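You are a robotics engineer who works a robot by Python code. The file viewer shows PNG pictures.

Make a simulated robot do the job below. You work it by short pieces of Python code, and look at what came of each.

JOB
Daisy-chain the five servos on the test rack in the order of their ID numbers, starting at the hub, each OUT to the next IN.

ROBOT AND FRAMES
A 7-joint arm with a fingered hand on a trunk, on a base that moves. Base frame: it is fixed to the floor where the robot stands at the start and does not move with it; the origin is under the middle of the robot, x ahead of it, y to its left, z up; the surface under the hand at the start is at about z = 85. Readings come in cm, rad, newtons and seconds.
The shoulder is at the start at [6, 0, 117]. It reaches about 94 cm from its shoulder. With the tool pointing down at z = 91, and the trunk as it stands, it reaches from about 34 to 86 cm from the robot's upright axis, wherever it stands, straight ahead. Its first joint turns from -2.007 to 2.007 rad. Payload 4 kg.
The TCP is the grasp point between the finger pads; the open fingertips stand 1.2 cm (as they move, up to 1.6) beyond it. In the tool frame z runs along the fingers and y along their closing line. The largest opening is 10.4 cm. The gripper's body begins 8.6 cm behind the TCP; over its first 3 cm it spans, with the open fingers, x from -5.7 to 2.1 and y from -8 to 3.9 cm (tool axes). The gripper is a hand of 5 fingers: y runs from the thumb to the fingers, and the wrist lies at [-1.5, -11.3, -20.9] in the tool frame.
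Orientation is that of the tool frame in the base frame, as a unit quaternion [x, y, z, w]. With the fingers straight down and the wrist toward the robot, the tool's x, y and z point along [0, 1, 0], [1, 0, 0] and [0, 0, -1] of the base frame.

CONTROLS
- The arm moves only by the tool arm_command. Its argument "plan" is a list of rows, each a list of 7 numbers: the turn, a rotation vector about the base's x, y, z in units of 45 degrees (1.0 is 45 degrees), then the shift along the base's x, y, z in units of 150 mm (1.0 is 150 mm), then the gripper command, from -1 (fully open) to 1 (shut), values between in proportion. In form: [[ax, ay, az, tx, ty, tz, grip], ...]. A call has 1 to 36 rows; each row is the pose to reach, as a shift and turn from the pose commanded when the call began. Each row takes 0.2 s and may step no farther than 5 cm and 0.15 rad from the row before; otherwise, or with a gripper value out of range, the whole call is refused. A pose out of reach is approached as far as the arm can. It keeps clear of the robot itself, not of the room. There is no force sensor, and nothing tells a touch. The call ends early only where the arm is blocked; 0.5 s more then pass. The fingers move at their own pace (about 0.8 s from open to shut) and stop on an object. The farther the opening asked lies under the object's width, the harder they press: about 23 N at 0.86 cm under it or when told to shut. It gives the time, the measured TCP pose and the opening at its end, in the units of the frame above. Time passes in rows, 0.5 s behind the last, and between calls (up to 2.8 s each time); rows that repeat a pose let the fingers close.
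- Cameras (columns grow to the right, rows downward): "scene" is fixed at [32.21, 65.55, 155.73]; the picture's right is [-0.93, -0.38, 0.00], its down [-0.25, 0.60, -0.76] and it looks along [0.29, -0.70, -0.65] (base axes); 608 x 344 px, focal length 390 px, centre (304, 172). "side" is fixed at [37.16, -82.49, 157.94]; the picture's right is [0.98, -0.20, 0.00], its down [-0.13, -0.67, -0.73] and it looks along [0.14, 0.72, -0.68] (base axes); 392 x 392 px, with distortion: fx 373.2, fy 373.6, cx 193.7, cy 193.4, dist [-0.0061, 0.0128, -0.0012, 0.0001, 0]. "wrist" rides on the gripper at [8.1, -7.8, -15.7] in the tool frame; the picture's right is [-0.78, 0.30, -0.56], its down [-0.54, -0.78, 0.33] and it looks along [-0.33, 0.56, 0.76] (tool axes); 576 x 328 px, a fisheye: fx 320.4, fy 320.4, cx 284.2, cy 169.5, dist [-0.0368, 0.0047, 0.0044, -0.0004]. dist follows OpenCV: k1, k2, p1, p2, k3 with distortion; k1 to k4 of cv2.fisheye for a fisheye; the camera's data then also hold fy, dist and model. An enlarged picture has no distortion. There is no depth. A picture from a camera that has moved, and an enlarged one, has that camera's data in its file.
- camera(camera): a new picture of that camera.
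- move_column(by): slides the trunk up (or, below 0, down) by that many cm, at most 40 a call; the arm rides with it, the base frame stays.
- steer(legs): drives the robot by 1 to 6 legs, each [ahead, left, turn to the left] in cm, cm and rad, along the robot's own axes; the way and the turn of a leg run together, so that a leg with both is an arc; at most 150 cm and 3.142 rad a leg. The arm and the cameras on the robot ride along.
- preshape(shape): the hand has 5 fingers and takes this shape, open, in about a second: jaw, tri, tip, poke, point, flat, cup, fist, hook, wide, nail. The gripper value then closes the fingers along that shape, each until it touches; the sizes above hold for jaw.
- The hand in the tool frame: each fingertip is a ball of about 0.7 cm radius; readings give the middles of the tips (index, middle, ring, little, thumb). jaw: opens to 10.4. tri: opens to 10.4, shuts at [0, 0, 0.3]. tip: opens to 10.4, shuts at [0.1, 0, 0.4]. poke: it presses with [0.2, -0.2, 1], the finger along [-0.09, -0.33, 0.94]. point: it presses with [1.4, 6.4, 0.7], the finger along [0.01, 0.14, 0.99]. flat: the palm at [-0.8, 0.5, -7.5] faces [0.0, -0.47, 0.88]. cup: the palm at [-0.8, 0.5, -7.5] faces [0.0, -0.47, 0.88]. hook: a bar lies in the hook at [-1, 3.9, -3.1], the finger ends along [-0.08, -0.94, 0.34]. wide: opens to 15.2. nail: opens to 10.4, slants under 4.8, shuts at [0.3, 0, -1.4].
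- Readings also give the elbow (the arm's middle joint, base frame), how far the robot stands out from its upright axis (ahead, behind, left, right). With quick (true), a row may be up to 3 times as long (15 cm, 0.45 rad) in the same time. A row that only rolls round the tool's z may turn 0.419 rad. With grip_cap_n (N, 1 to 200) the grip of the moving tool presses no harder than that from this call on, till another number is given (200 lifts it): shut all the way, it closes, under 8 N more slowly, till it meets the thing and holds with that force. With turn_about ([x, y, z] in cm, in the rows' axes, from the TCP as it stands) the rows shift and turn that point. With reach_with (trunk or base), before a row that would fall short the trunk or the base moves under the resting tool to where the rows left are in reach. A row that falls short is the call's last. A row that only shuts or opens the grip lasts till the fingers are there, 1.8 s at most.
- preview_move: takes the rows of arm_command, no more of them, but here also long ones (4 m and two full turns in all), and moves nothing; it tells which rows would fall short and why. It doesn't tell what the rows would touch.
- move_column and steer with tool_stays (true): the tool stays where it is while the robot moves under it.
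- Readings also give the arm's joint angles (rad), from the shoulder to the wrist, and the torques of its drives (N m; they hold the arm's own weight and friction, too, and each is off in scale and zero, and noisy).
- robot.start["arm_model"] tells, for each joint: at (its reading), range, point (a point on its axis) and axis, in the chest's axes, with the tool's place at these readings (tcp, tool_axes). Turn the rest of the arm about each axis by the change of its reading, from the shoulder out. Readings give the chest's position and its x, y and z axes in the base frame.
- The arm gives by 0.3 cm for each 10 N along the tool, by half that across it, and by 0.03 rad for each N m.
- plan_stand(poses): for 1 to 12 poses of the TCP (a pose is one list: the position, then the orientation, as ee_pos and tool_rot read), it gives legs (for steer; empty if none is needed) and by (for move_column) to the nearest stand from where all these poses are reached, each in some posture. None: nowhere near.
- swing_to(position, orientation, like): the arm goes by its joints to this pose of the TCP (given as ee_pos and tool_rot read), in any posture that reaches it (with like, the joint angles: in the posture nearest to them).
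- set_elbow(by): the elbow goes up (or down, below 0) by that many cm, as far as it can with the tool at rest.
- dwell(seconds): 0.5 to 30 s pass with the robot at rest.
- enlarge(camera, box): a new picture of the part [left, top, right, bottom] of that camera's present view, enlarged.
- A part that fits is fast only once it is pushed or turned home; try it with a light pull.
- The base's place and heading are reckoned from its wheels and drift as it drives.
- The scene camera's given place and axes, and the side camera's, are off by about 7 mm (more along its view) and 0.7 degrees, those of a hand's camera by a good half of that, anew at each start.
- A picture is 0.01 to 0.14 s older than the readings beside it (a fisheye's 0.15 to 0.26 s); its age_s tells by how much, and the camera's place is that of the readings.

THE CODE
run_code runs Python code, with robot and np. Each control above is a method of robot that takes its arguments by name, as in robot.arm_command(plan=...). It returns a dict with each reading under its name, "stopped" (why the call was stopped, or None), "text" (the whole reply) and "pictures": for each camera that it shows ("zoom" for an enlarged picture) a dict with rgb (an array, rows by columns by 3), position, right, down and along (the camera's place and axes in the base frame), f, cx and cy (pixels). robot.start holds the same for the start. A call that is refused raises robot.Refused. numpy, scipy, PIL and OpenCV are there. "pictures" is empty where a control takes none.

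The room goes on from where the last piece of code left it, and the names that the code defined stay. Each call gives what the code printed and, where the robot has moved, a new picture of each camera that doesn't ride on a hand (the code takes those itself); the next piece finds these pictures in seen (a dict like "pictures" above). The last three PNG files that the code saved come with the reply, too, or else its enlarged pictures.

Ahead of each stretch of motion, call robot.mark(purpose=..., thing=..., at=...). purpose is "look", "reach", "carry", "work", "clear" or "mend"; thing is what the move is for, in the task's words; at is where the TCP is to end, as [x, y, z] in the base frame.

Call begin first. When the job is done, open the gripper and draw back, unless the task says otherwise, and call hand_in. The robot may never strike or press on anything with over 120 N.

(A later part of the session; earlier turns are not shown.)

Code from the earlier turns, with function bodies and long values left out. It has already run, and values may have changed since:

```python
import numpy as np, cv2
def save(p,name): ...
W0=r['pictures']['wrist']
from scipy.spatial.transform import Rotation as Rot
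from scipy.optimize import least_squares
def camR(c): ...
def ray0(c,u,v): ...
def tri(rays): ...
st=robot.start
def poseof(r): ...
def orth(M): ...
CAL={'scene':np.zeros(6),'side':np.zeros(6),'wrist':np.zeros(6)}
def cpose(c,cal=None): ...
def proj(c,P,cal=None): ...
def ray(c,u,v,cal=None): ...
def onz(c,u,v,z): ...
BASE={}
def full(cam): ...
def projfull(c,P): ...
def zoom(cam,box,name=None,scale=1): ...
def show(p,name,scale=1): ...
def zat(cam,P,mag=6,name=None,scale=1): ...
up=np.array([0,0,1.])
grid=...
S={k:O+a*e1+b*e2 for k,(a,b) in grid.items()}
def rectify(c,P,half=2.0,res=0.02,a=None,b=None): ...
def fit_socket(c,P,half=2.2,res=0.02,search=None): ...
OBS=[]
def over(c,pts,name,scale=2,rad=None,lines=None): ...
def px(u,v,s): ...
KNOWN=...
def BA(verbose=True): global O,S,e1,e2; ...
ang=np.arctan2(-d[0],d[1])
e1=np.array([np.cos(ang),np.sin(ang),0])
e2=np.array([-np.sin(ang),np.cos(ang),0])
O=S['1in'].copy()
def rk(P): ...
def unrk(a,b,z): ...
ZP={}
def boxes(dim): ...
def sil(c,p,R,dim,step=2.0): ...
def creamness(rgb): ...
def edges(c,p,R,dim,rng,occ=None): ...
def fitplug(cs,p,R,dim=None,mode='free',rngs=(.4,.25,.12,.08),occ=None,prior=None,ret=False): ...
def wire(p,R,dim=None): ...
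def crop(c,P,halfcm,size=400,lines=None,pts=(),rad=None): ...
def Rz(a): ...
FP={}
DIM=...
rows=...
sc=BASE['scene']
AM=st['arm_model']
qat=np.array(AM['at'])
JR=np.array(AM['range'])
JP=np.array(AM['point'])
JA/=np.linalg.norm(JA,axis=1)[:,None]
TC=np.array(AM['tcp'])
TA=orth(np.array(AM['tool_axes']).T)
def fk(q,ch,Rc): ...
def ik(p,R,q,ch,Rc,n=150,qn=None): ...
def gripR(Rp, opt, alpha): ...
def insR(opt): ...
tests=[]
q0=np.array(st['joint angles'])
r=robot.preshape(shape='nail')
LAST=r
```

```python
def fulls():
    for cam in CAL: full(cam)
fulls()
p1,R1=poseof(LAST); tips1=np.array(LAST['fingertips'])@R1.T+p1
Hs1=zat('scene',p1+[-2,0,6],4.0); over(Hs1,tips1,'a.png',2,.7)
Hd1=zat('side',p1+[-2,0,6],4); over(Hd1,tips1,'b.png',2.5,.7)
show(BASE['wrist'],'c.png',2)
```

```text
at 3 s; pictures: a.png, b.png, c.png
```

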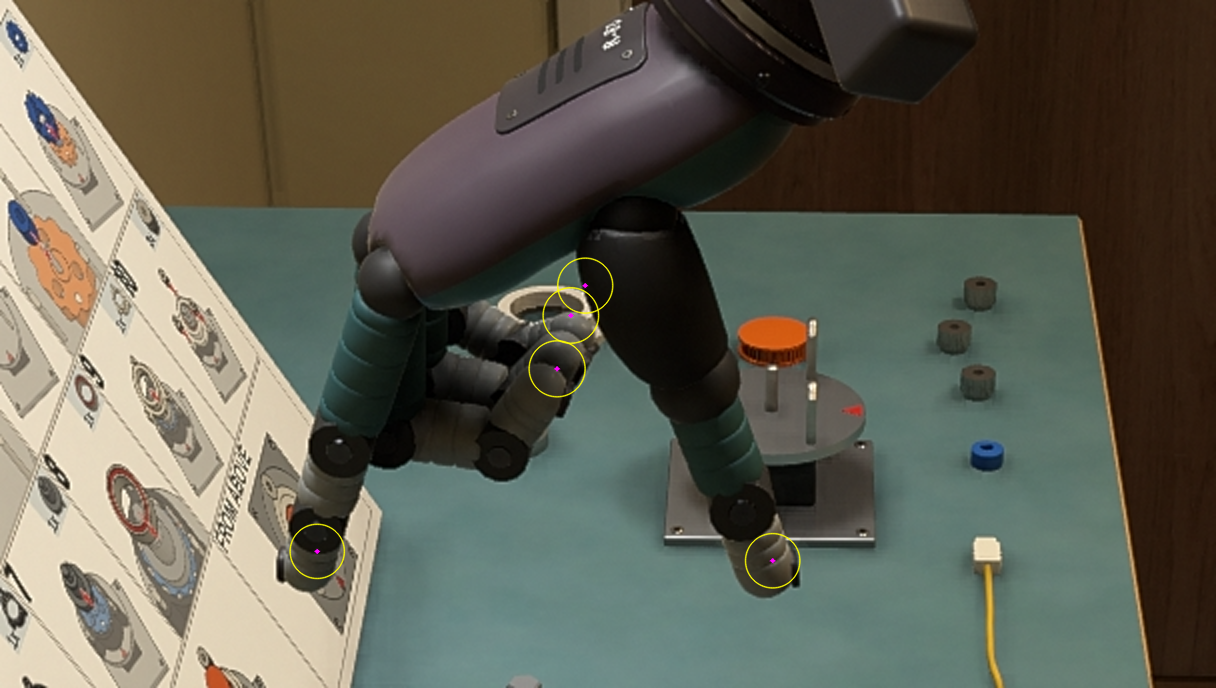

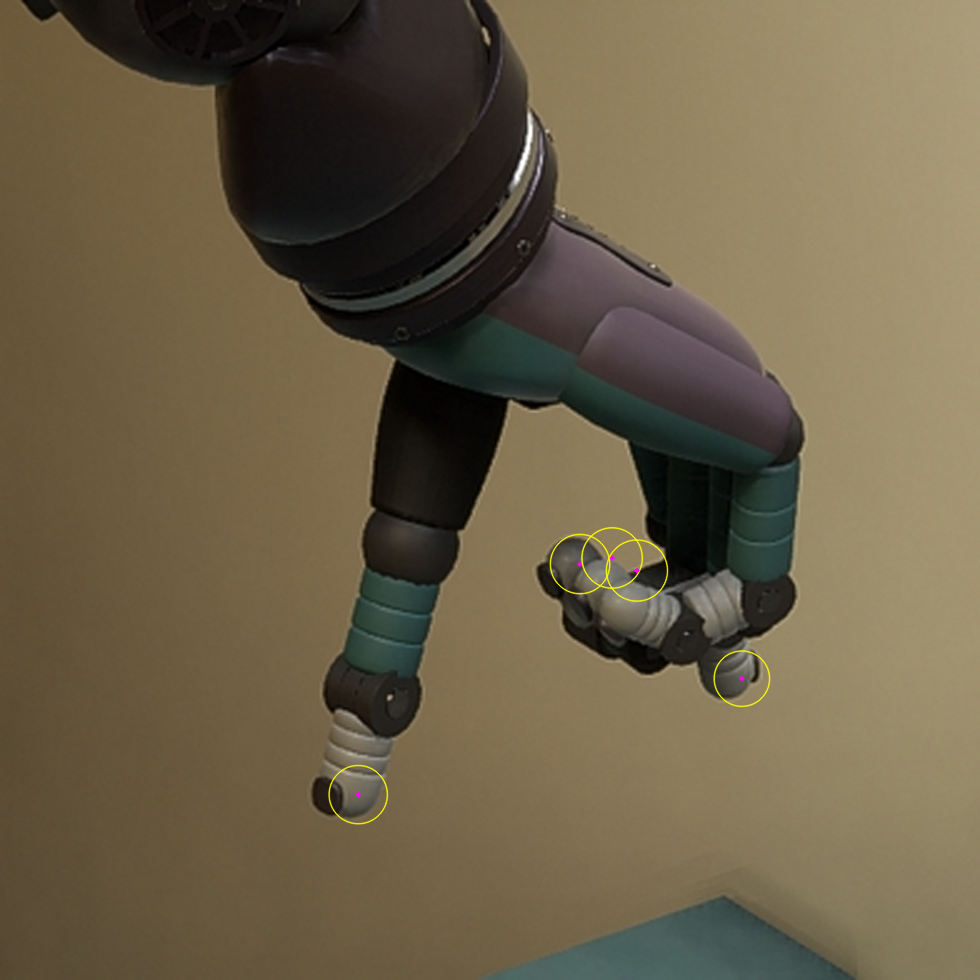

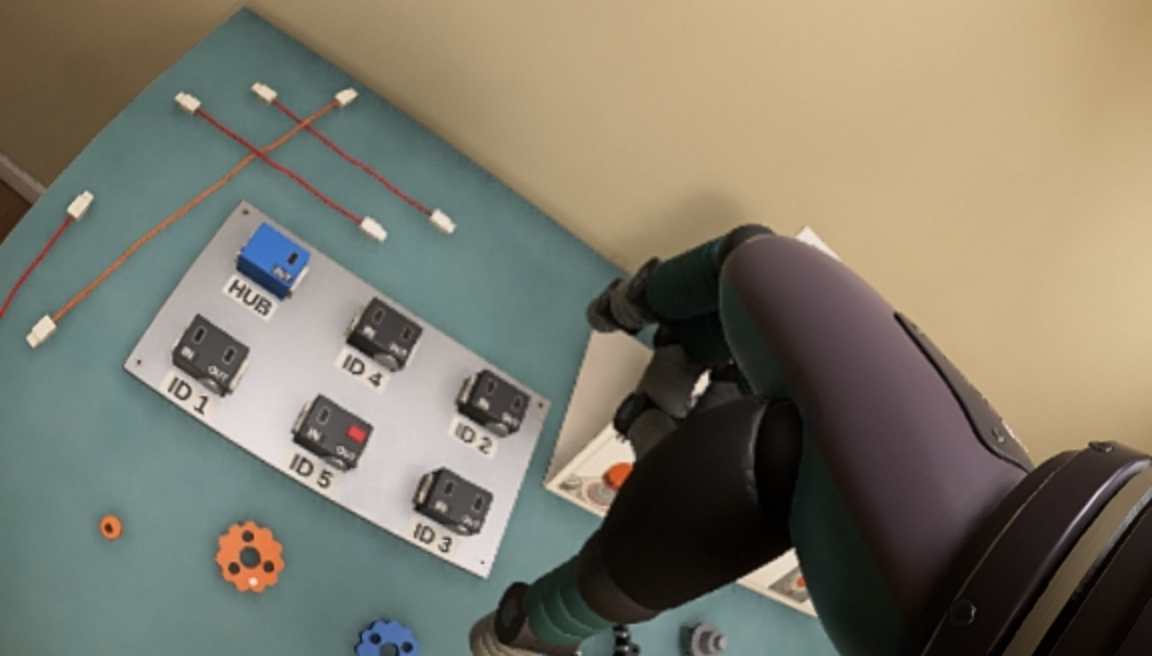

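```python
OBS_old=[o_ for o_ in OBS if o_[1]['name']=='wrist']; OBS=[o_ for o_ in OBS if o_[1]['name']!='wrist']; KNOWN_old=KNOWN[:3]; KNOWN=KNOWN[3:]
def add_wrist(keys,search=1.0):
    for k in keys:
        c=zat('wrist',S[k]); uv,x,sc=fit_socket(c,S[k],search=search); print(k,x,round(sc,2))
        if sc>0.7: OBS.append((k,c,uv))
add_wrist(list(S))
KNOWN+=[(tips1[0],Hs1,px(312,563,2),2),(tips1[4],Hs1,px(765,570,2),2),(tips1[4],Hd1,px(350,787,2.5),2),(tips1[0],Hd1,px(728,672,2.5),2)]
Gx=np.zeros(3)
def BA(verbose=True):
    global S,e1,e2,O,Gx,ang
    names=list(S)
    def unpack(x):
        cal={'scene':x[:6],'side':x[6:12],'wrist':x[12:18]}
        a=x[21]; u=np.array([np.cos(a),np.sin(a),0]); v=np.array([-np.sin(a),np.cos(a),0])
        gg=dict(grid); gg.update({'5in':(0,-10.5),'3in':(0,-21),'3out':(0,-23.6),'4in':(9,-10.5),'4out':(9,-13.1),'2in':(9,-21),'2out':(9,-23.6)})
        return cal,{k:x[18:21]+gg[k][0]*u+gg[k][1]*v for k in names},x[22:25]
    c0=np.array([70,10,0.])
    def res(x):
        cal,P,g=unpack(x); r=[]; Rg=Rz(g[2]); tg=np.r_[g[:2],0]
        for k,c,uv in OBS:
            if c['name']=='wrist':
                s=c['f']/np.linalg.norm(P[k]-c['position']); r+=list((proj(c,P[k],cal)-uv)/s/0.04)
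            else: r+=list((proj(c,P[k],cal)-uv)/0.4)
        for k,c,uv in OBS_old: r+=list((proj(c,Rg.T@(P[k]-c0-tg)+c0,cal)-uv)/2)
        for Pk,c,uv,s in KNOWN_old: r+=list((proj(c,Rg@(Pk-c0)+c0+tg,cal)-uv)/s)
        for Pk,c,uv,s in KNOWN: r+=list((proj(c,Pk,cal)-uv)/s)
        for k in FPK:
            c1,c2,u1,u2=FPK[k]; Pp,dd=tri([ray(c1,*u1,cal),ray(c2,*u2,cal)]); r+=[(Pp[2]-x[25])/0.03,dd[0]/0.02]
        for n,s in (('scene',1.5),('side',1.5),('wrist',.55)): r+=list(cal[n][:3]/(0.009*s))+list(cal[n][3:]/(np.array([.5,.5,.9])*s))
        return np.array(r)
    o=least_squares(res,np.r_[CAL['scene'],CAL['side'],CAL['wrist'],S['1in'],ang,Gx,85.3]); cal,P,Gx=unpack(o.x); CAL.update(cal); S=P
    ang=o.x[21]; e1=np.array([np.cos(ang),np.sin(ang),0]); e2=np.array([-np.sin(ang),np.cos(ang),0]); O=S['1in'].copy()
    global ZT; ZT=o.x[25]-0.4
    for k in FPK:
        c1,c2,u1,u2=FPK[k]; FP[k]=(tri([ray(c1,*u1),ray(c2,*u2)])[0],Rz(ang+FPA[k]))
    cov=np.linalg.inv(o.jac.T@o.jac)
    if verbose: print('cost',o.cost,len(o.fun),'\n',CAL,'\nO',O,'ang',np.degrees(ang),'G',Gx,'table',ZT,'sd',np.sqrt(np.diag(cov))[18:22])
    return o
FPK={k:(ZP['scene',k],ZP['side',k],proj(ZP['scene',k],p),proj(ZP['side',k],p)) for k,(p,R) in FP.items()}
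FPA={k:np.arctan2(R[1,0],R[0,0])-ang for k,(p,R) in FP.items()}
o=BA(); print(o.fun.round(1))
Hs2=zat('scene',p1+[1,0,3],6); Hd2=zat('side',p1+[1,0,3],6)
def tl(P,p=None,R=None): return (np.asarray(P)-(p1 if p is None else p))@(R1 if R is None else R)
def onx(c,uv,x,p,R):
    o_,d=ray(c,*uv); o_=(o_-p)@R; d=d@R; return o_+d*(x-o_[0])/d[0]
print('little',[onx(Hd1,px(u,v,2.5),x,p1,R1) for u,v,x in [(768,603,-4.9),(688,641,-4.6),(625,603,-3.7)]])
print('middle',[onx(Hs1,px(u,v,2),x,p1,R1) for u,v,x in [(392,442,-0.4),(502,456,-0.4),(552,370,-0.97)]])
print('cam',[tl(onx(Hs1,px(u,v,2),x,p1,R1)@R1.T+p1) for u,v,x in [(840,92,9),(918,102,9),(976,45,9)]])
zat('scene',p1+R1@[6,-8,-16],4.0,'a.png',2); show(Hd2,'b.png',2.5)
```

```text
1in [-0.12 -0.46  1.12  0.6  -0.  ] 0.9
1out [-0.14 -0.45  1.12  0.58 -0.  ] 0.86
5in [-0.22  -0.45   1.12   0.581  0.   ] 0.9
3in [-0.3   -0.45   1.12   0.58  -0.001] 0.91
3out [-0.34 -0.47  1.12  0.58 -0.  ] 0.9
hub [-0.158 -0.55   1.125  0.58  -0.   ] 0.88
4in [-0.24  -0.544  1.12   0.592 -0.   ] 0.91
4out [-0.26 -0.53  1.12  0.58  0.  ] 0.9
2in [-0.32 -0.53  1.12  0.58  0.  ] 0.9
2out [-0.35 -0.53  1.1   0.58 -0.  ] 0.88
cost 8.752386981630172 140 
 {'scene': array([ 0.003, -0.003, -0.005, -0.057, -0.151,  0.591]), 'side': array([-0.006, -0.001,  0.005, -0.344,  0.5  ,  1.066]), 'wrist': array([ 0.002,  0.005, -0.001, -0.233,  0.006, -0.118])} 
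O [64.703 18.006 88.644] ang 21.411971823466587 G [ 0.069 -0.537 -0.008] table 84.97671889464178 sd [0.072 0.059 0.052 0.003]
[-0.1  0.1 -0.  -0.3 -0.1  0.5 -0.5  0.4 -0.2 -0.2 -0.  -0.2  0.2 -0.2  0.2  0.2  0.1 -0.4  0.1 -0.2 -0.4 -0.   0.1  0.6 -0.1  0.1 -0.4 -0.3  0.3  0.   0.4
  0.3 -0.2 -0.1 -0.4  0.  -0.2 -0.1  0.  -0.1 -0.4 -0.1  0.   0.2  0.2 -0.1  0.2  0.1  0.2 -0.2  0.1 -0.2  0.1 -0.3  0.3 -0.2  0.2  0.   0.2 -0.2 -0.3 -0.3
 -0.3 -0.2 -0.3 -0.1 -0.1  0.2  0.1  0.5  0.2 -0.  -0.   0.1 -0.   0.1  0.   0.3 -0.   0.3  0.8  0.8 -0.1 -0.2 -0.8 -0.1 -0.5 -0.2 -0.3  0.3  0.2  0.3 -0.9
  0.5 -1.5 -0.6 -0.2 -0.3  0.3 -0.1  1.  -0.4  0.1  0.2 -0.3  0.   0.1  0.1  0.   0.   0.2  0.1 -0.1  0.2 -0.4  0.1  0.   0.6 -0.3  0.1  0.6  0.   0.2 -0.2
 -0.4 -0.1 -0.2  0.4 -0.4 -0.1  0.4 -0.5  0.7  0.8  0.4  1.  -0.3 -0.8  0.  -0.2]
little [array([-4.9  ,  2.328, -4.153]), array([-4.6  ,  0.256, -3.623]), array([-3.7  , -0.989, -4.499])]
middle [array([-0.4  ,  3.457, -2.969]), array([-0.4  ,  0.712, -2.625]), array([-0.97 , -0.582, -4.696])]
cam [array([  9.   ,  -7.516, -15.732]), array([  9.   ,  -9.084, -15.546]), array([  9.   , -10.187, -16.709])]
at 3 s; pictures: a.png, b.png
```

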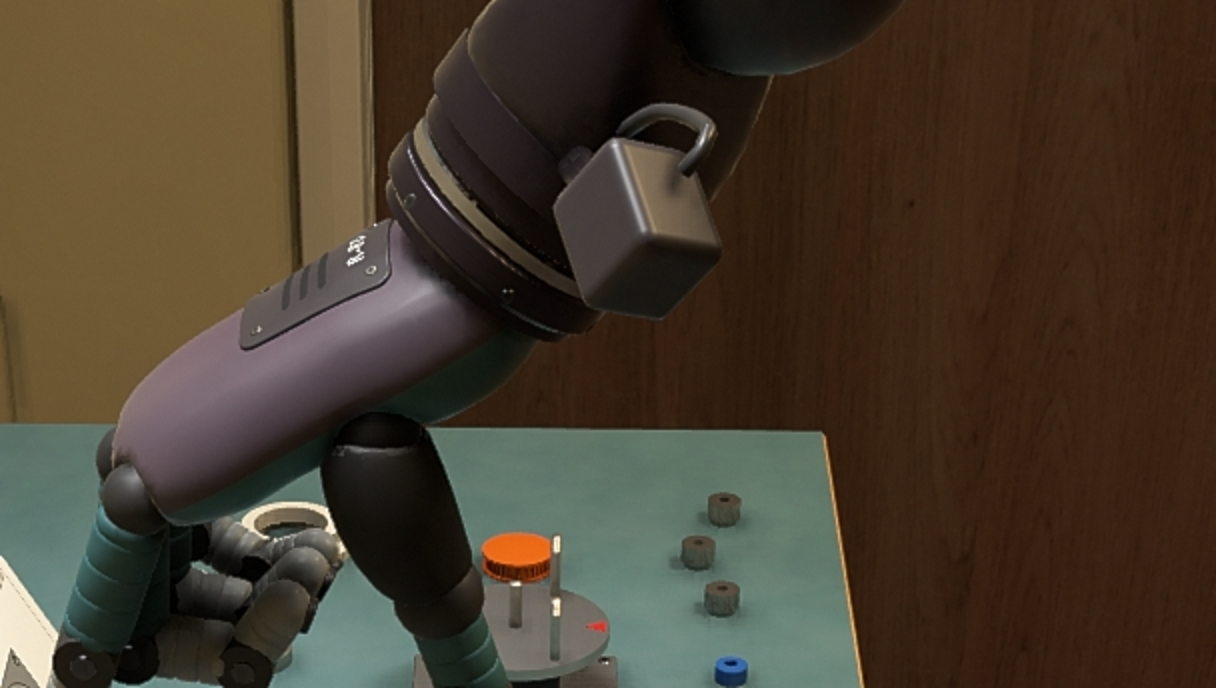

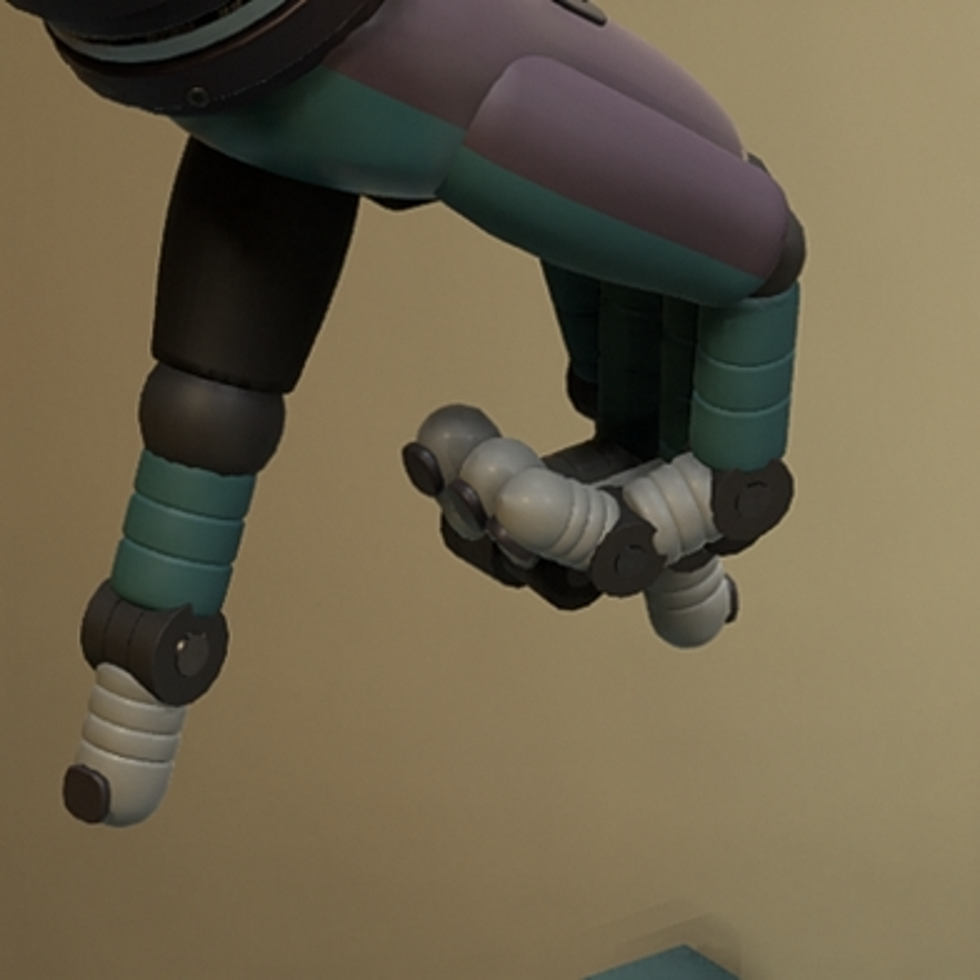

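```python
from scipy.spatial.transform import Slerp, RotationSpline
from scipy.interpolate import CubicSpline, PchipInterpolator
CMD=list(poseof(LAST)); GRIP=-1.0; LOG=[]
def gval(w): return float(np.clip(1-2*w/10.4,-1,1))
def path(wps,v=4.2,w=0.13,ease=True,start=None,g0=None,nmin=1):
    # wps: list of (p,R,g); smooth path from the commanded pose
    p0_,R0_=start or CMD; P=[p0_]+[np.array(x[0],float) for x in wps]; Rs=[R0_]+[x[1] for x in wps]; G_=[GRIP if g0 is None else g0]+[x[2] for x in wps]
    seg=[max(np.linalg.norm(P[i+1]-P[i])/v,Rot.from_matrix(Rs[i+1]@Rs[i].T).magnitude()/w,1e-3) for i in range(len(wps))]
    t=np.r_[0,np.cumsum(seg)]; fp=PchipInterpolator(t,np.array(P)); fr=Slerp(t,Rot.from_matrix(np.array(Rs)))
    s=np.linspace(0,t[-1],600); Pp=fp(s); Rr=fr(s)
    ds=np.maximum(np.linalg.norm(np.diff(Pp,axis=0),axis=1)/v,(Rr[1:]*Rr[:-1].inv()).magnitude()/w)+1e-9; L=np.r_[0,np.cumsum(ds)]
    n=max(nmin,int(np.ceil(L[-1]+(1.2 if ease and L[-1]>2 else 0))))
    wt=np.ones(n)
    if ease and n>=4: wt[0]=.6; wt[-1]=.45; wt[-2]=.8
    u=np.interp(np.cumsum(wt)/wt.sum()*L[-1],L,s); u=np.clip(u,0,t[-1])
    return [(fp(x),fr(x).as_matrix(),float(np.interp(x,t,G_))) for x in u]
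def torows(ps):
    return [[*(Rot.from_matrix(R@CMD[1].T).as_rotvec()/(np.pi/4)),*((p-CMD[0])/15),float(g)] for p,R,g in ps]
def run(ps,quiet=False,**kw):
    global LAST,GRIP
    while ps:
        part,ps=ps[:36],ps[36:]
        r=robot.arm_command(plan=[[float(x) for x in row] for row in torows(part)],**kw); LAST=r; LOG.append(r)
        CMD[0],CMD[1],GRIP=np.array(part[-1][0]),part[-1][1],part[-1][2]
        p,R=poseof(r)
        if r['stopped']: print('STOPPED',r['stopped'],r['text']); CMD[0],CMD[1]=p,R; break
    if not quiet: rep()
    return r
def rep():
    r=LAST; p,R=poseof(r); dp=p-CMD[0]
    print('t',r['clock'],'tcp',rk(p),'err',np.array([dp@e1,dp@e2,dp[2]]),'rot',np.degrees(Rot.from_matrix(R@CMD[1].T).as_rotvec()).round(2),'w',r['gripper_width'],'tips',r['fingertips'][0],r['fingertips'][4],'\n q',r['joint angles'],'tau',r['joint torques'],'elbow',rk(r['elbow']).round())
    ex=[l for l in r['text'].split('\n') if l.split(':')[0] not in st]
    if ex: print(ex)
def preview(ps):
    r=robot.preview_move(plan=[[float(x) for x in row] for row in torows(ps[:36])]); print(r['text'])
pp,Rp=FP['red2a']; Rg=gripR(Rp,'B',48)
hov=pp+up*4.5-Rg@np.array([0.3,0,-1.2])
ps=path([(hov+up*7-e1*3,Rg,gval(3.0)),(hov,Rg,gval(2.6))]); print(len(ps)); preview(ps)
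```

```text
11
every row is in reach
fingertips at the last pose, as now bent (base frame): [[89.0, 19.6, 89.2], [82.1, 19.9, 93.0], [82.1, 19.3, 94.7], [82.0, 18.7, 95.7], [78.2, 15.1, 89.2]]
at 3 s; pictures: scene, side
```

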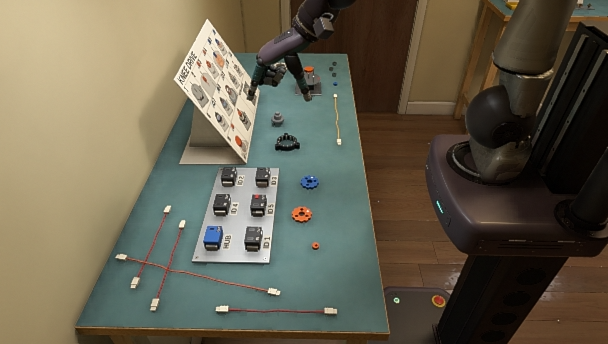

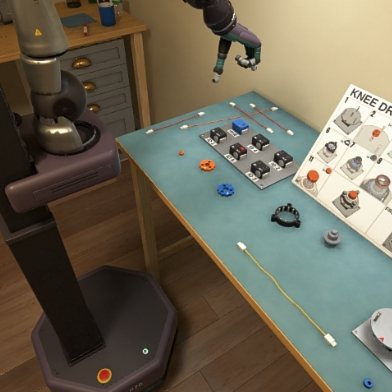

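```python
robot.mark(purpose='reach',thing='first plug of the red cable for HUB OUT',at=hov.tolist())
run(ps)
def tipsw(r=None):
    r=r or LAST; p,R=poseof(r); return np.array(r['fingertips'])@R.T+p
def look(P,half=3.5,name='a.png',lines=None,size=520,mags=(6,6,3.2),showtips=True):
    fulls(); cs=[zat(cam,P,m) for cam,m in zip(('scene','side','wrist'),mags)]
    T=tipsw()[[0,4]] if showtips else ()
    show(np.hstack([crop(c,P,half,size,lines,T,.7) for c in cs]),name); return cs
T=tipsw(); cs=look((T[0]+T[4])/2-up*1.5,4.5,lines=wire(pp,Rp))
show(BASE['wrist'],'b.png',2)
```

```text
t 6.3 tcp [17.305 -7.222 89.39 ] err [-0.086  0.145  0.089] rot [ 0.05 -0.04 -0.01] w 2.69 tips [0.29, 2.1, -1.45] [0.22, -2.08, -1.52] 
 q [-0.703, 1.333, -0.799, 1.3, -0.597, 0.361, 0.812] tau [-0.61, -26.45, -7.93, -2.26, -0.53, 0.26, 0.09] elbow [-21.  16. 125.]
["joints allow a turn about the tool's z of: [1.571, -1.745]"]
at 6 s; pictures: scene, side, a.png, b.png
```

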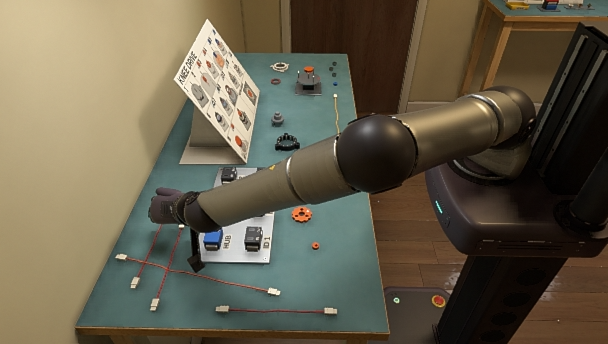

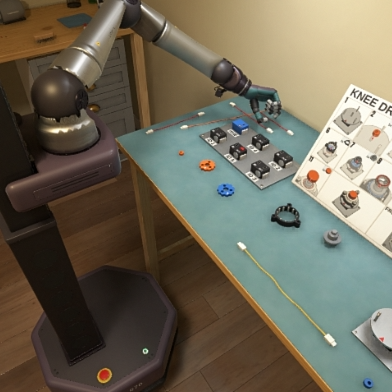

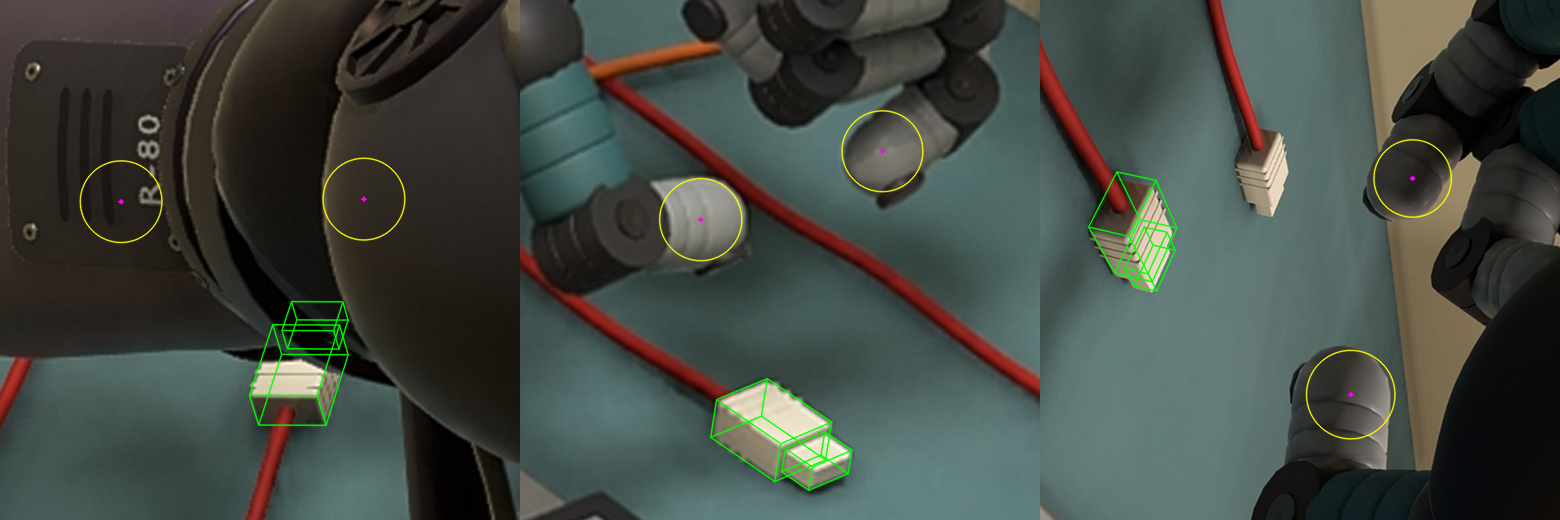

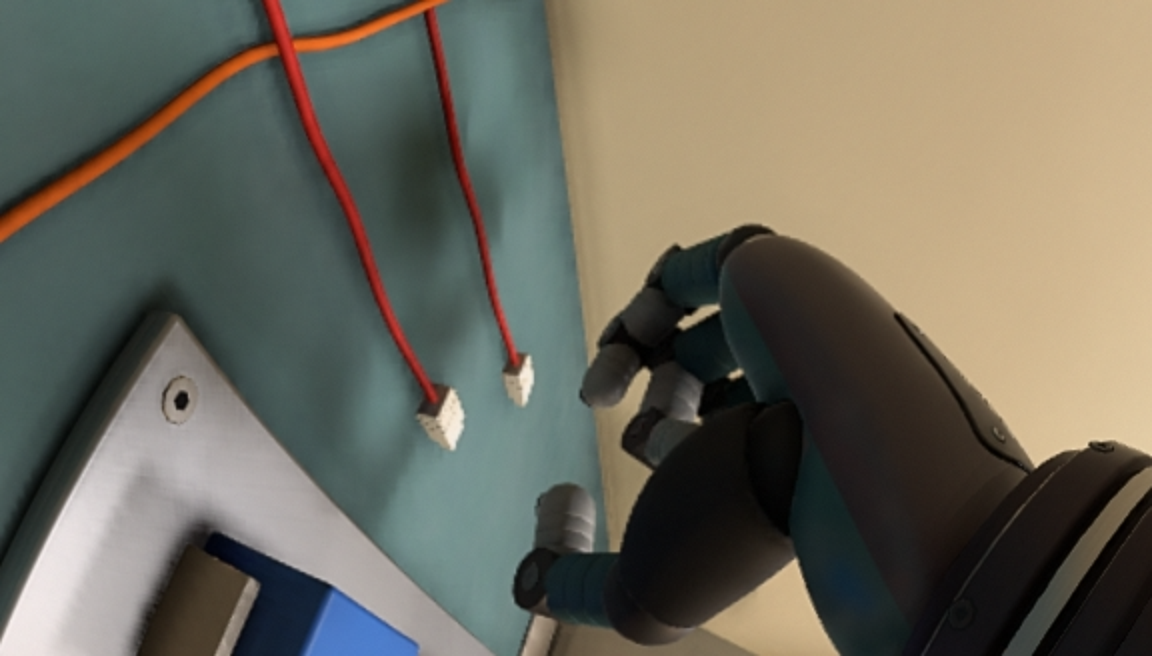

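```python
robot.mark(purpose='reach',thing='first plug of the red cable for HUB OUT',at=(pp+up*1.2).tolist())
r=robot.preshape(shape='tip'); LAST=r; GRIP=-1.0; print(r['text'])
hov=pp+up*2.0-Rg@np.array([0.1,0,0.4])
ps=path([(CMD[0]*.5+hov*.5+up*1.0,Rg,gval(3.2)),(hov,Rg,gval(2.3))],nmin=5); 
ps=[(p,R,gval(2.3)) for p,R,g in ps]
run(ps)
T=tipsw(); cs=look((T[0]+T[4])/2-up*.5,4,lines=wire(pp,Rp)); print(LAST['fingertips'],rk(T[[0,4]]),rk(pp))
```

```text
clock: 7.2
ee_pos: [83.45, 17.63, 89.39]
tool_rot: [0.509, 0.759, -0.225, 0.337]
gripper_width: 9.6
shape: tip
fingertips: [[0.05, 5.61, 0.3], [-0.9, -0.38, -4.67], [-2.55, -0.78, -5.57], [-3.58, -0.73, -6.18], [0.08, -5.73, 0.23]]
joint angles: [-0.703, 1.333, -0.799, 1.3, -0.597, 0.361, 0.812]
joint torques: [-0.2, -25.92, -7.9, -2.66, -0.49, 0.32, 0.08]
elbow: [38.88, 25.54, 125.02]
trunk travel left (down, up): [-75.0, 24.0]
robot x, y, heading: [17.21, -6.32, 0.364]
stands out: [77.2, 27.6, 30.2, 27.6]
chest position: [17.13, -6.52, 117.01]
chest axes: [[0.934, 0.3573, -0.002], [-0.3573, 0.934, -0.0015], [0.0013, 0.0021, 1.0]]
t 8.8 tcp [17.423 -5.99  87.64 ] err [ 0.054  0.054 -0.083] rot [ 0.2  -0.01  0.  ] w 2.53 tips [-0.05, 1.63, 0.45] [-0.03, -2.05, 0.29] 
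 q [-0.714, 1.374, -0.792, 1.264, -0.583, 0.384, 0.831] tau [-0.33, -26.36, -7.81, -2.32, -0.55, 0.29, 0.07] elbow [-21.  17. 124.]
["joints allow a turn about the tool's z of: [1.396, -1.745]"]
[[-0.05, 1.63, 0.45], [-0.75, -0.41, -4.69], [-2.55, -0.78, -5.57], [-3.7, -0.82, -6.12], [-0.03, -2.05, 0.29]] [[19.059 -6.331 87.377]
 [15.377 -6.259 87.464]] [17.373 -6.275 85.381]
at 9 s; pictures: scene, side, a.png
```

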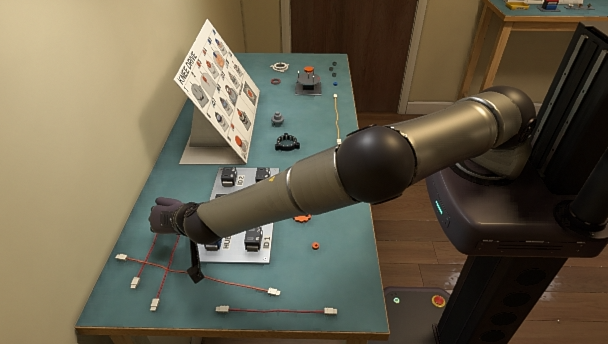

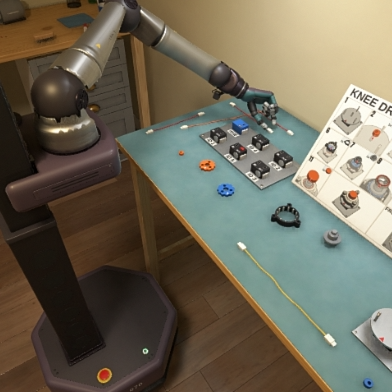

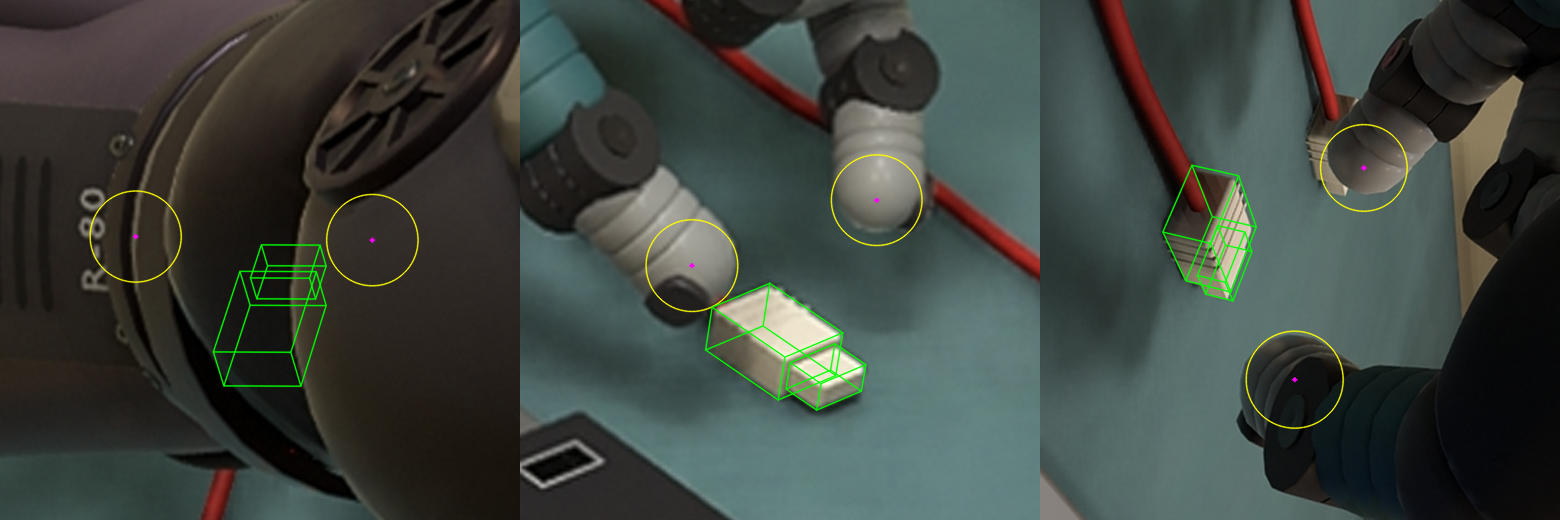

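```python
r=robot.camera(camera='wrist'); print(r.keys(), r['text'])
r=robot.preview_move(plan=[[0,0,0,0,0,0,GRIP]]); print(r.keys(), r['text'], tipsw())
c=zat('wrist',(T[0]+T[4])/2,4); over(c,T[[0,4]],'a.png',2,.7)
c=zat('side',(T[0]+T[4])/2,6); show(crop(c,(T[0]+T[4])/2,3,900,None,T[[0,4]],.7),'b.png')
```

```text
dict_keys(['stopped', 'text', 'taken', 'pictures']) taken
dict_keys(['stopped', 'text', 'every row is in reach', 'fingertips at the last pose, as now bent (base frame)', 'pictures']) every row is in reach
fingertips at the last pose, as now bent (base frame): [[84.7, 19.1, 87.5], [81.6, 21.3, 91.5], [81.5, 20.8, 93.4], [81.5, 20.4, 94.6], [81.3, 17.8, 87.6]] [[84.758 19.07  87.377]
 [81.596 21.381 91.344]
 [81.462 20.725 93.268]
 [81.562 20.372 94.49 ]
 [81.304 17.793 87.464]]
at 9 s; pictures: scene, side, a.png, b.png
```

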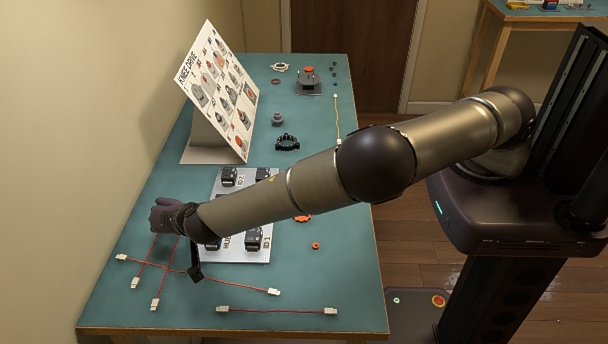

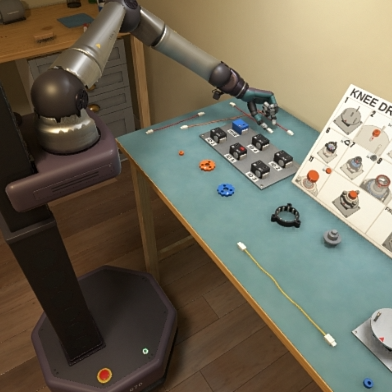

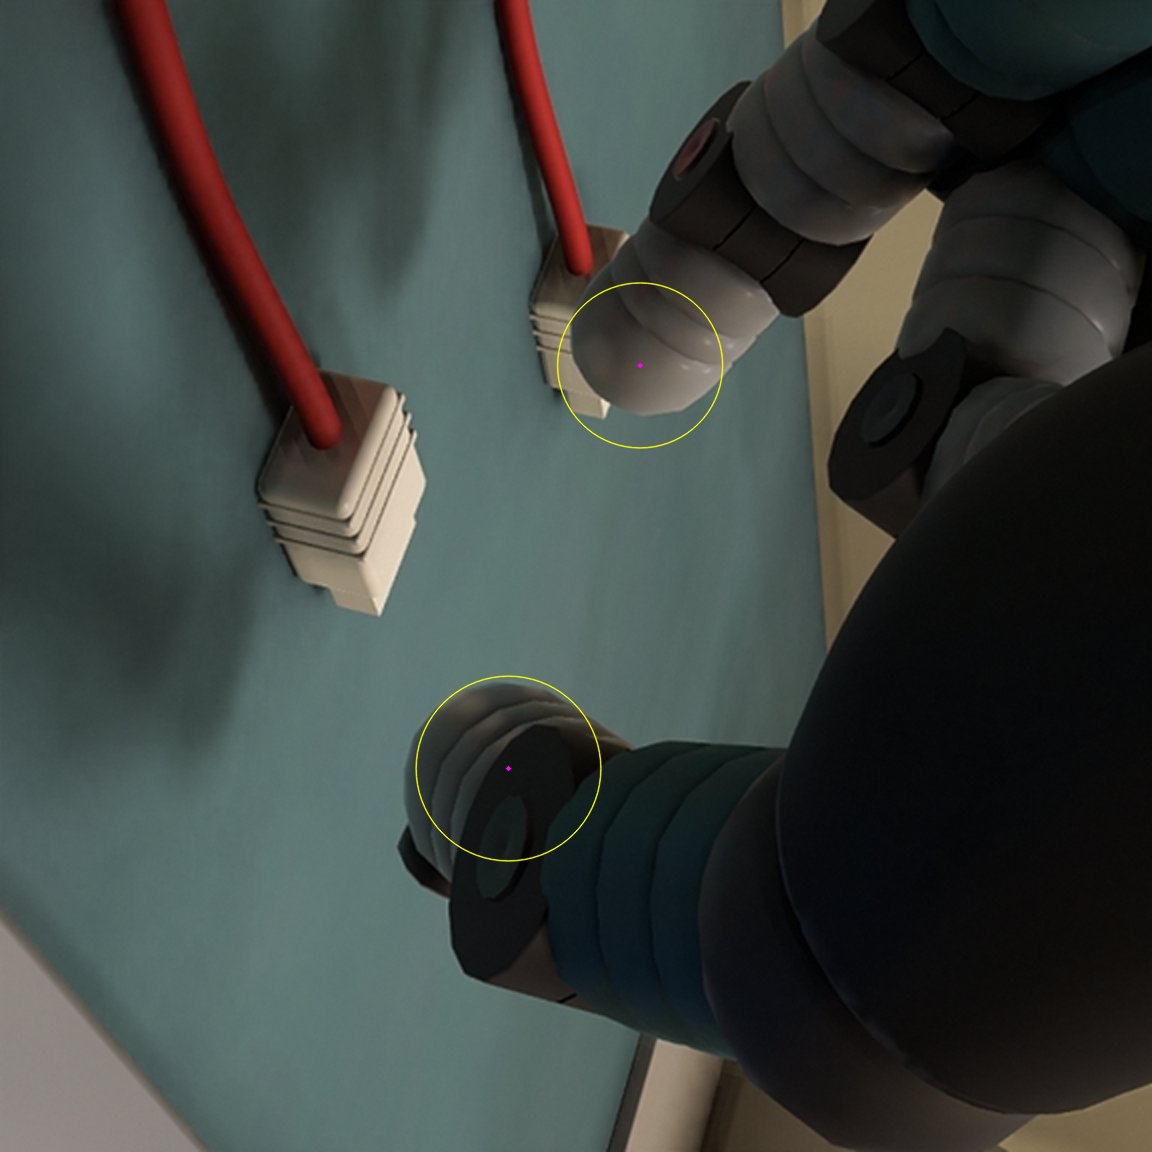

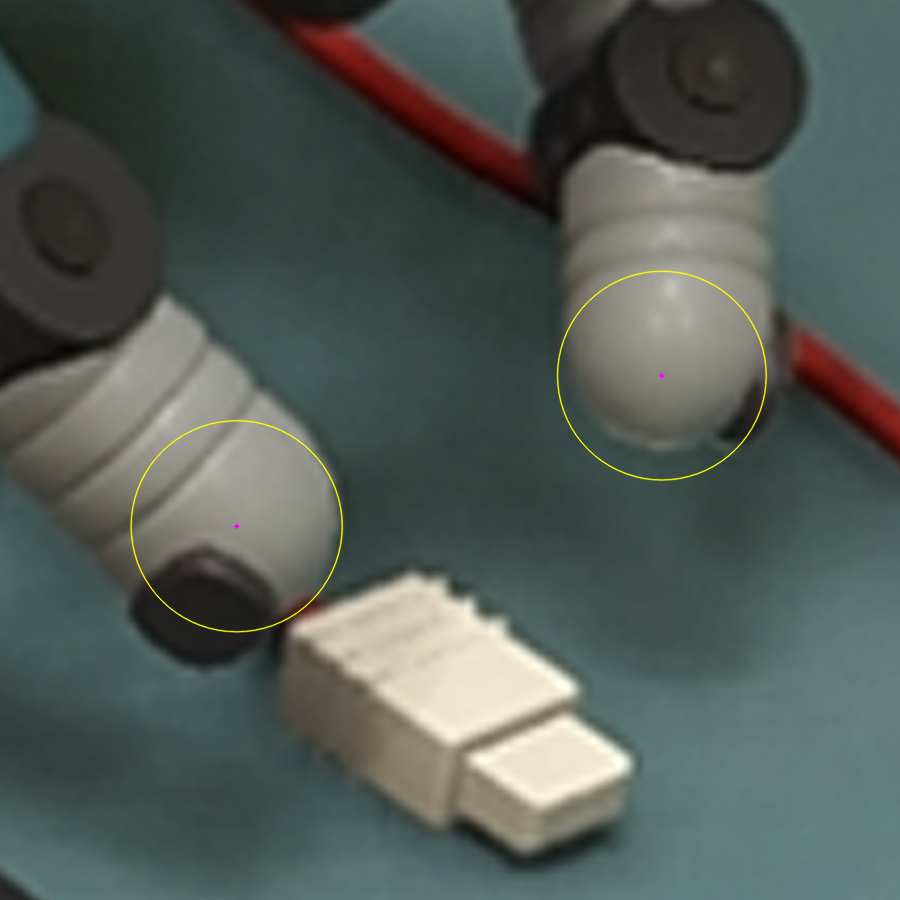

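```python
def uncrop(c,P,halfcm,size,u,v):
    o,Rc=cpose(c); hp=halfcm*c['f']/((P-o)@Rc[:,2]); u0,v0=proj(c,P); s=size/(2*hp)
    return np.array([u0+(u-size/2)/s,v0+(v-size/2)/s])
cS=c; cW=zat('wrist',(T[0]+T[4])/2,4); M_=(T[0]+T[4])/2
p,R=poseof(LAST)
for n,a,b in (('index',(668,342),(651,335)),('thumb',(236,522),(501,778))):
    P,d=tri([ray(cS,*uncrop(cS,M_,3,900,*a)),ray(cW,*px(*b,2))]); print(n,(P-p)@R,d,rk(P))
pw,Rw,i=fitplug([cW],pp,Rp,mode='table'); print(rk(pw),rk(pp),i)
pw,Rw,i=fitplug([cW,cS],pp,Rp,mode='flat'); print(rk(pw),rk(pp),i)
```

```text
index [0.024 1.84  0.265] [0.014128770547370799, 0.014128770547370717] [19.266 -6.14  87.447]
thumb [-0.043 -2.101  0.295] [0.04840995305241401, 0.04840995305242539] [15.326 -6.273 87.471]
[17.296 -6.171 85.381] [17.373 -6.275 85.381] {'n': [115], 'rms': 0.44562017534769394}
[17.344 -6.27  85.347] [17.373 -6.275 85.381] {'n': [114, 51], 'rms': 0.4811664595043652}
at 9 s; pictures: 125_zoom.png
```

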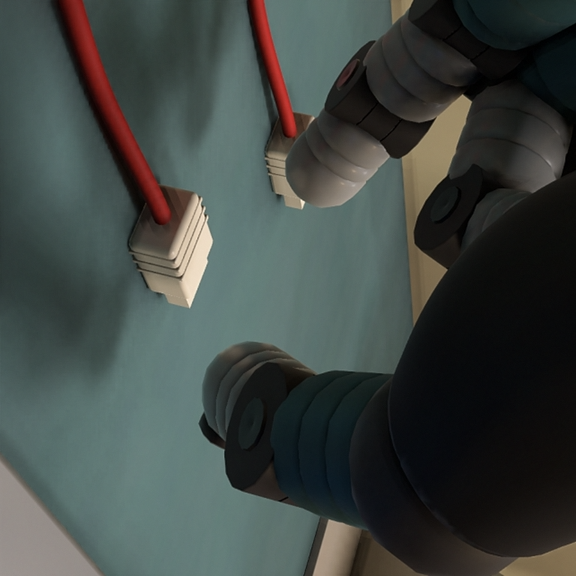

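```python
PIN=np.array([0.0,-0.05,0.32])
def bias():
    p,R=poseof(LAST); return p-CMD[0]
g=pw*[1,1,0]+up*(ZT+0.62)-0.2*Rp[:,0]
tgt=g-Rg@PIN
robot.mark(purpose='reach',thing='first plug of the red cable for HUB OUT',at=tgt.tolist())
ps=[(CMD[0]*.4+tgt*.6,Rg,GRIP),(CMD[0]*.1+tgt*.9,Rg,GRIP),(tgt,Rg,GRIP),(tgt,Rg,1.0)]
run(ps,grip_cap_n=15)
T=tipsw(); print(rk(T[[0,4]])); cs=look(g,2.5,lines=wire(pw,Rw))
```

```text
t 10.5 tcp [17.458 -5.736 86.06 ] err [0.071 0.095 0.249] rot [ 0.11 -0.33  0.12] w 0.33 tips [-0.02, 1.28, 0.49] [-0.02, -1.11, 0.35] 
 q [-0.716, 1.419, -0.799, 1.236, -0.576, 0.382, 0.859] tau [-0.38, -22.91, -5.49, -1.34, 0.01, 0.24, 0.11] elbow [-21.  17. 123.]
["joints allow a turn about the tool's z of: [1.396, -1.745]"]
[[18.747 -6.09  85.755]
 [16.355 -6.03  85.834]]
at 11 s; pictures: scene, side, a.png
```

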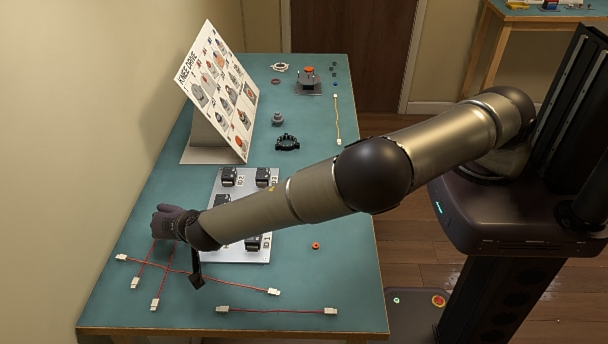

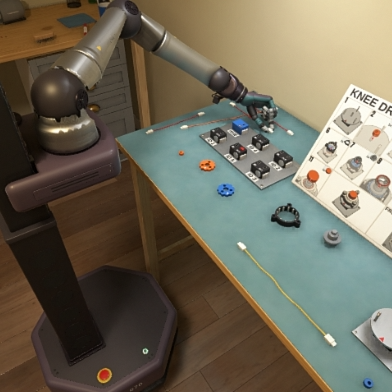

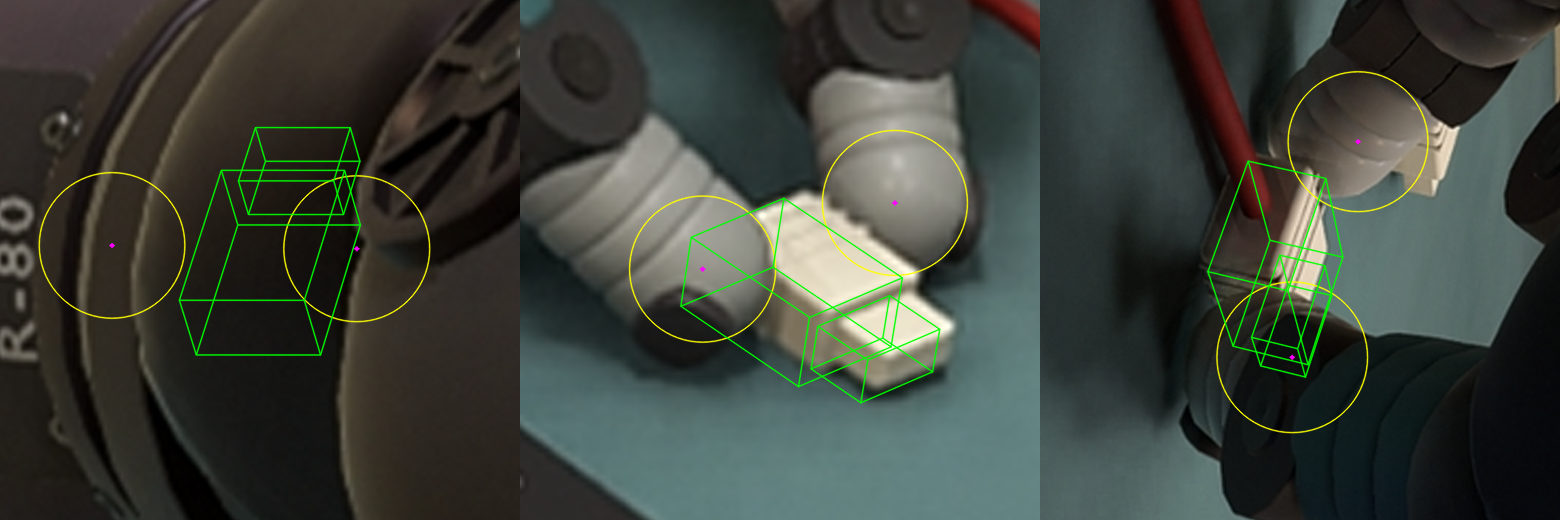

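```python
# tool pose from the wrist camera's data (fresh at each picture)
Rct=TA_=poseof(st)[1].T@orth(camR(W0)); pct=(np.array(W0['position'])-poseof(st)[0])@poseof(st)[1]
Rct=orth(np.array([[-0.776,0.2964,-0.5572],[-0.5358,-0.776,0.333],[-0.3336,0.5568,0.7608]]).T); print(pct,Rct.T)
def toolnow(c=None):
    c=c or BASE['wrist']; R=orth(camR(c))@Rct.T; return np.array(c['position'])-R@pct,R
print(rk(toolnow()[0]),rk(poseof(LAST)[0]))
robot.mark(purpose='carry',thing='red cable plug to HUB OUT',at=(S['hub']+up*3).tolist())
p_=CMD[0].copy()
run([(p_+up*h,Rg,1.0) for h in (.6,1.4,2.4,3.6,4.5)])
def tipsw(r=None):
    r=r or LAST; p,R=toolnow(); return np.array(r['fingertips'])@R.T+p
fulls(); p,R=toolnow(); print(rk(p)); cs=look(p+R@PIN,2.5)
```

```text
[  7.99  -7.67 -15.69] [[-0.776  0.296 -0.557]
 [-0.536 -0.776  0.333]
 [-0.334  0.557  0.761]]
[17.35  -5.712 85.854] [17.458 -5.736 86.06 ]
t 12.0 tcp [17.377 -5.779 90.38 ] err [-0.01   0.052  0.069] rot [ 0.11  0.04 -0.03] w 0.35 tips [0.11, 0.95, 0.53] [0.0, -1.1, 0.28] 
 q [-0.719, 1.311, -0.789, 1.293, -0.585, 0.396, 0.789] tau [0.04, -26.48, -7.37, -2.77, -0.53, 0.33, 0.01] elbow [-22.  17. 126.]
["joints allow a turn about the tool's z of: [1.396, -1.745]"]
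[17.225 -5.83  90.082]
at 12 s; pictures: scene, side, a.png
```

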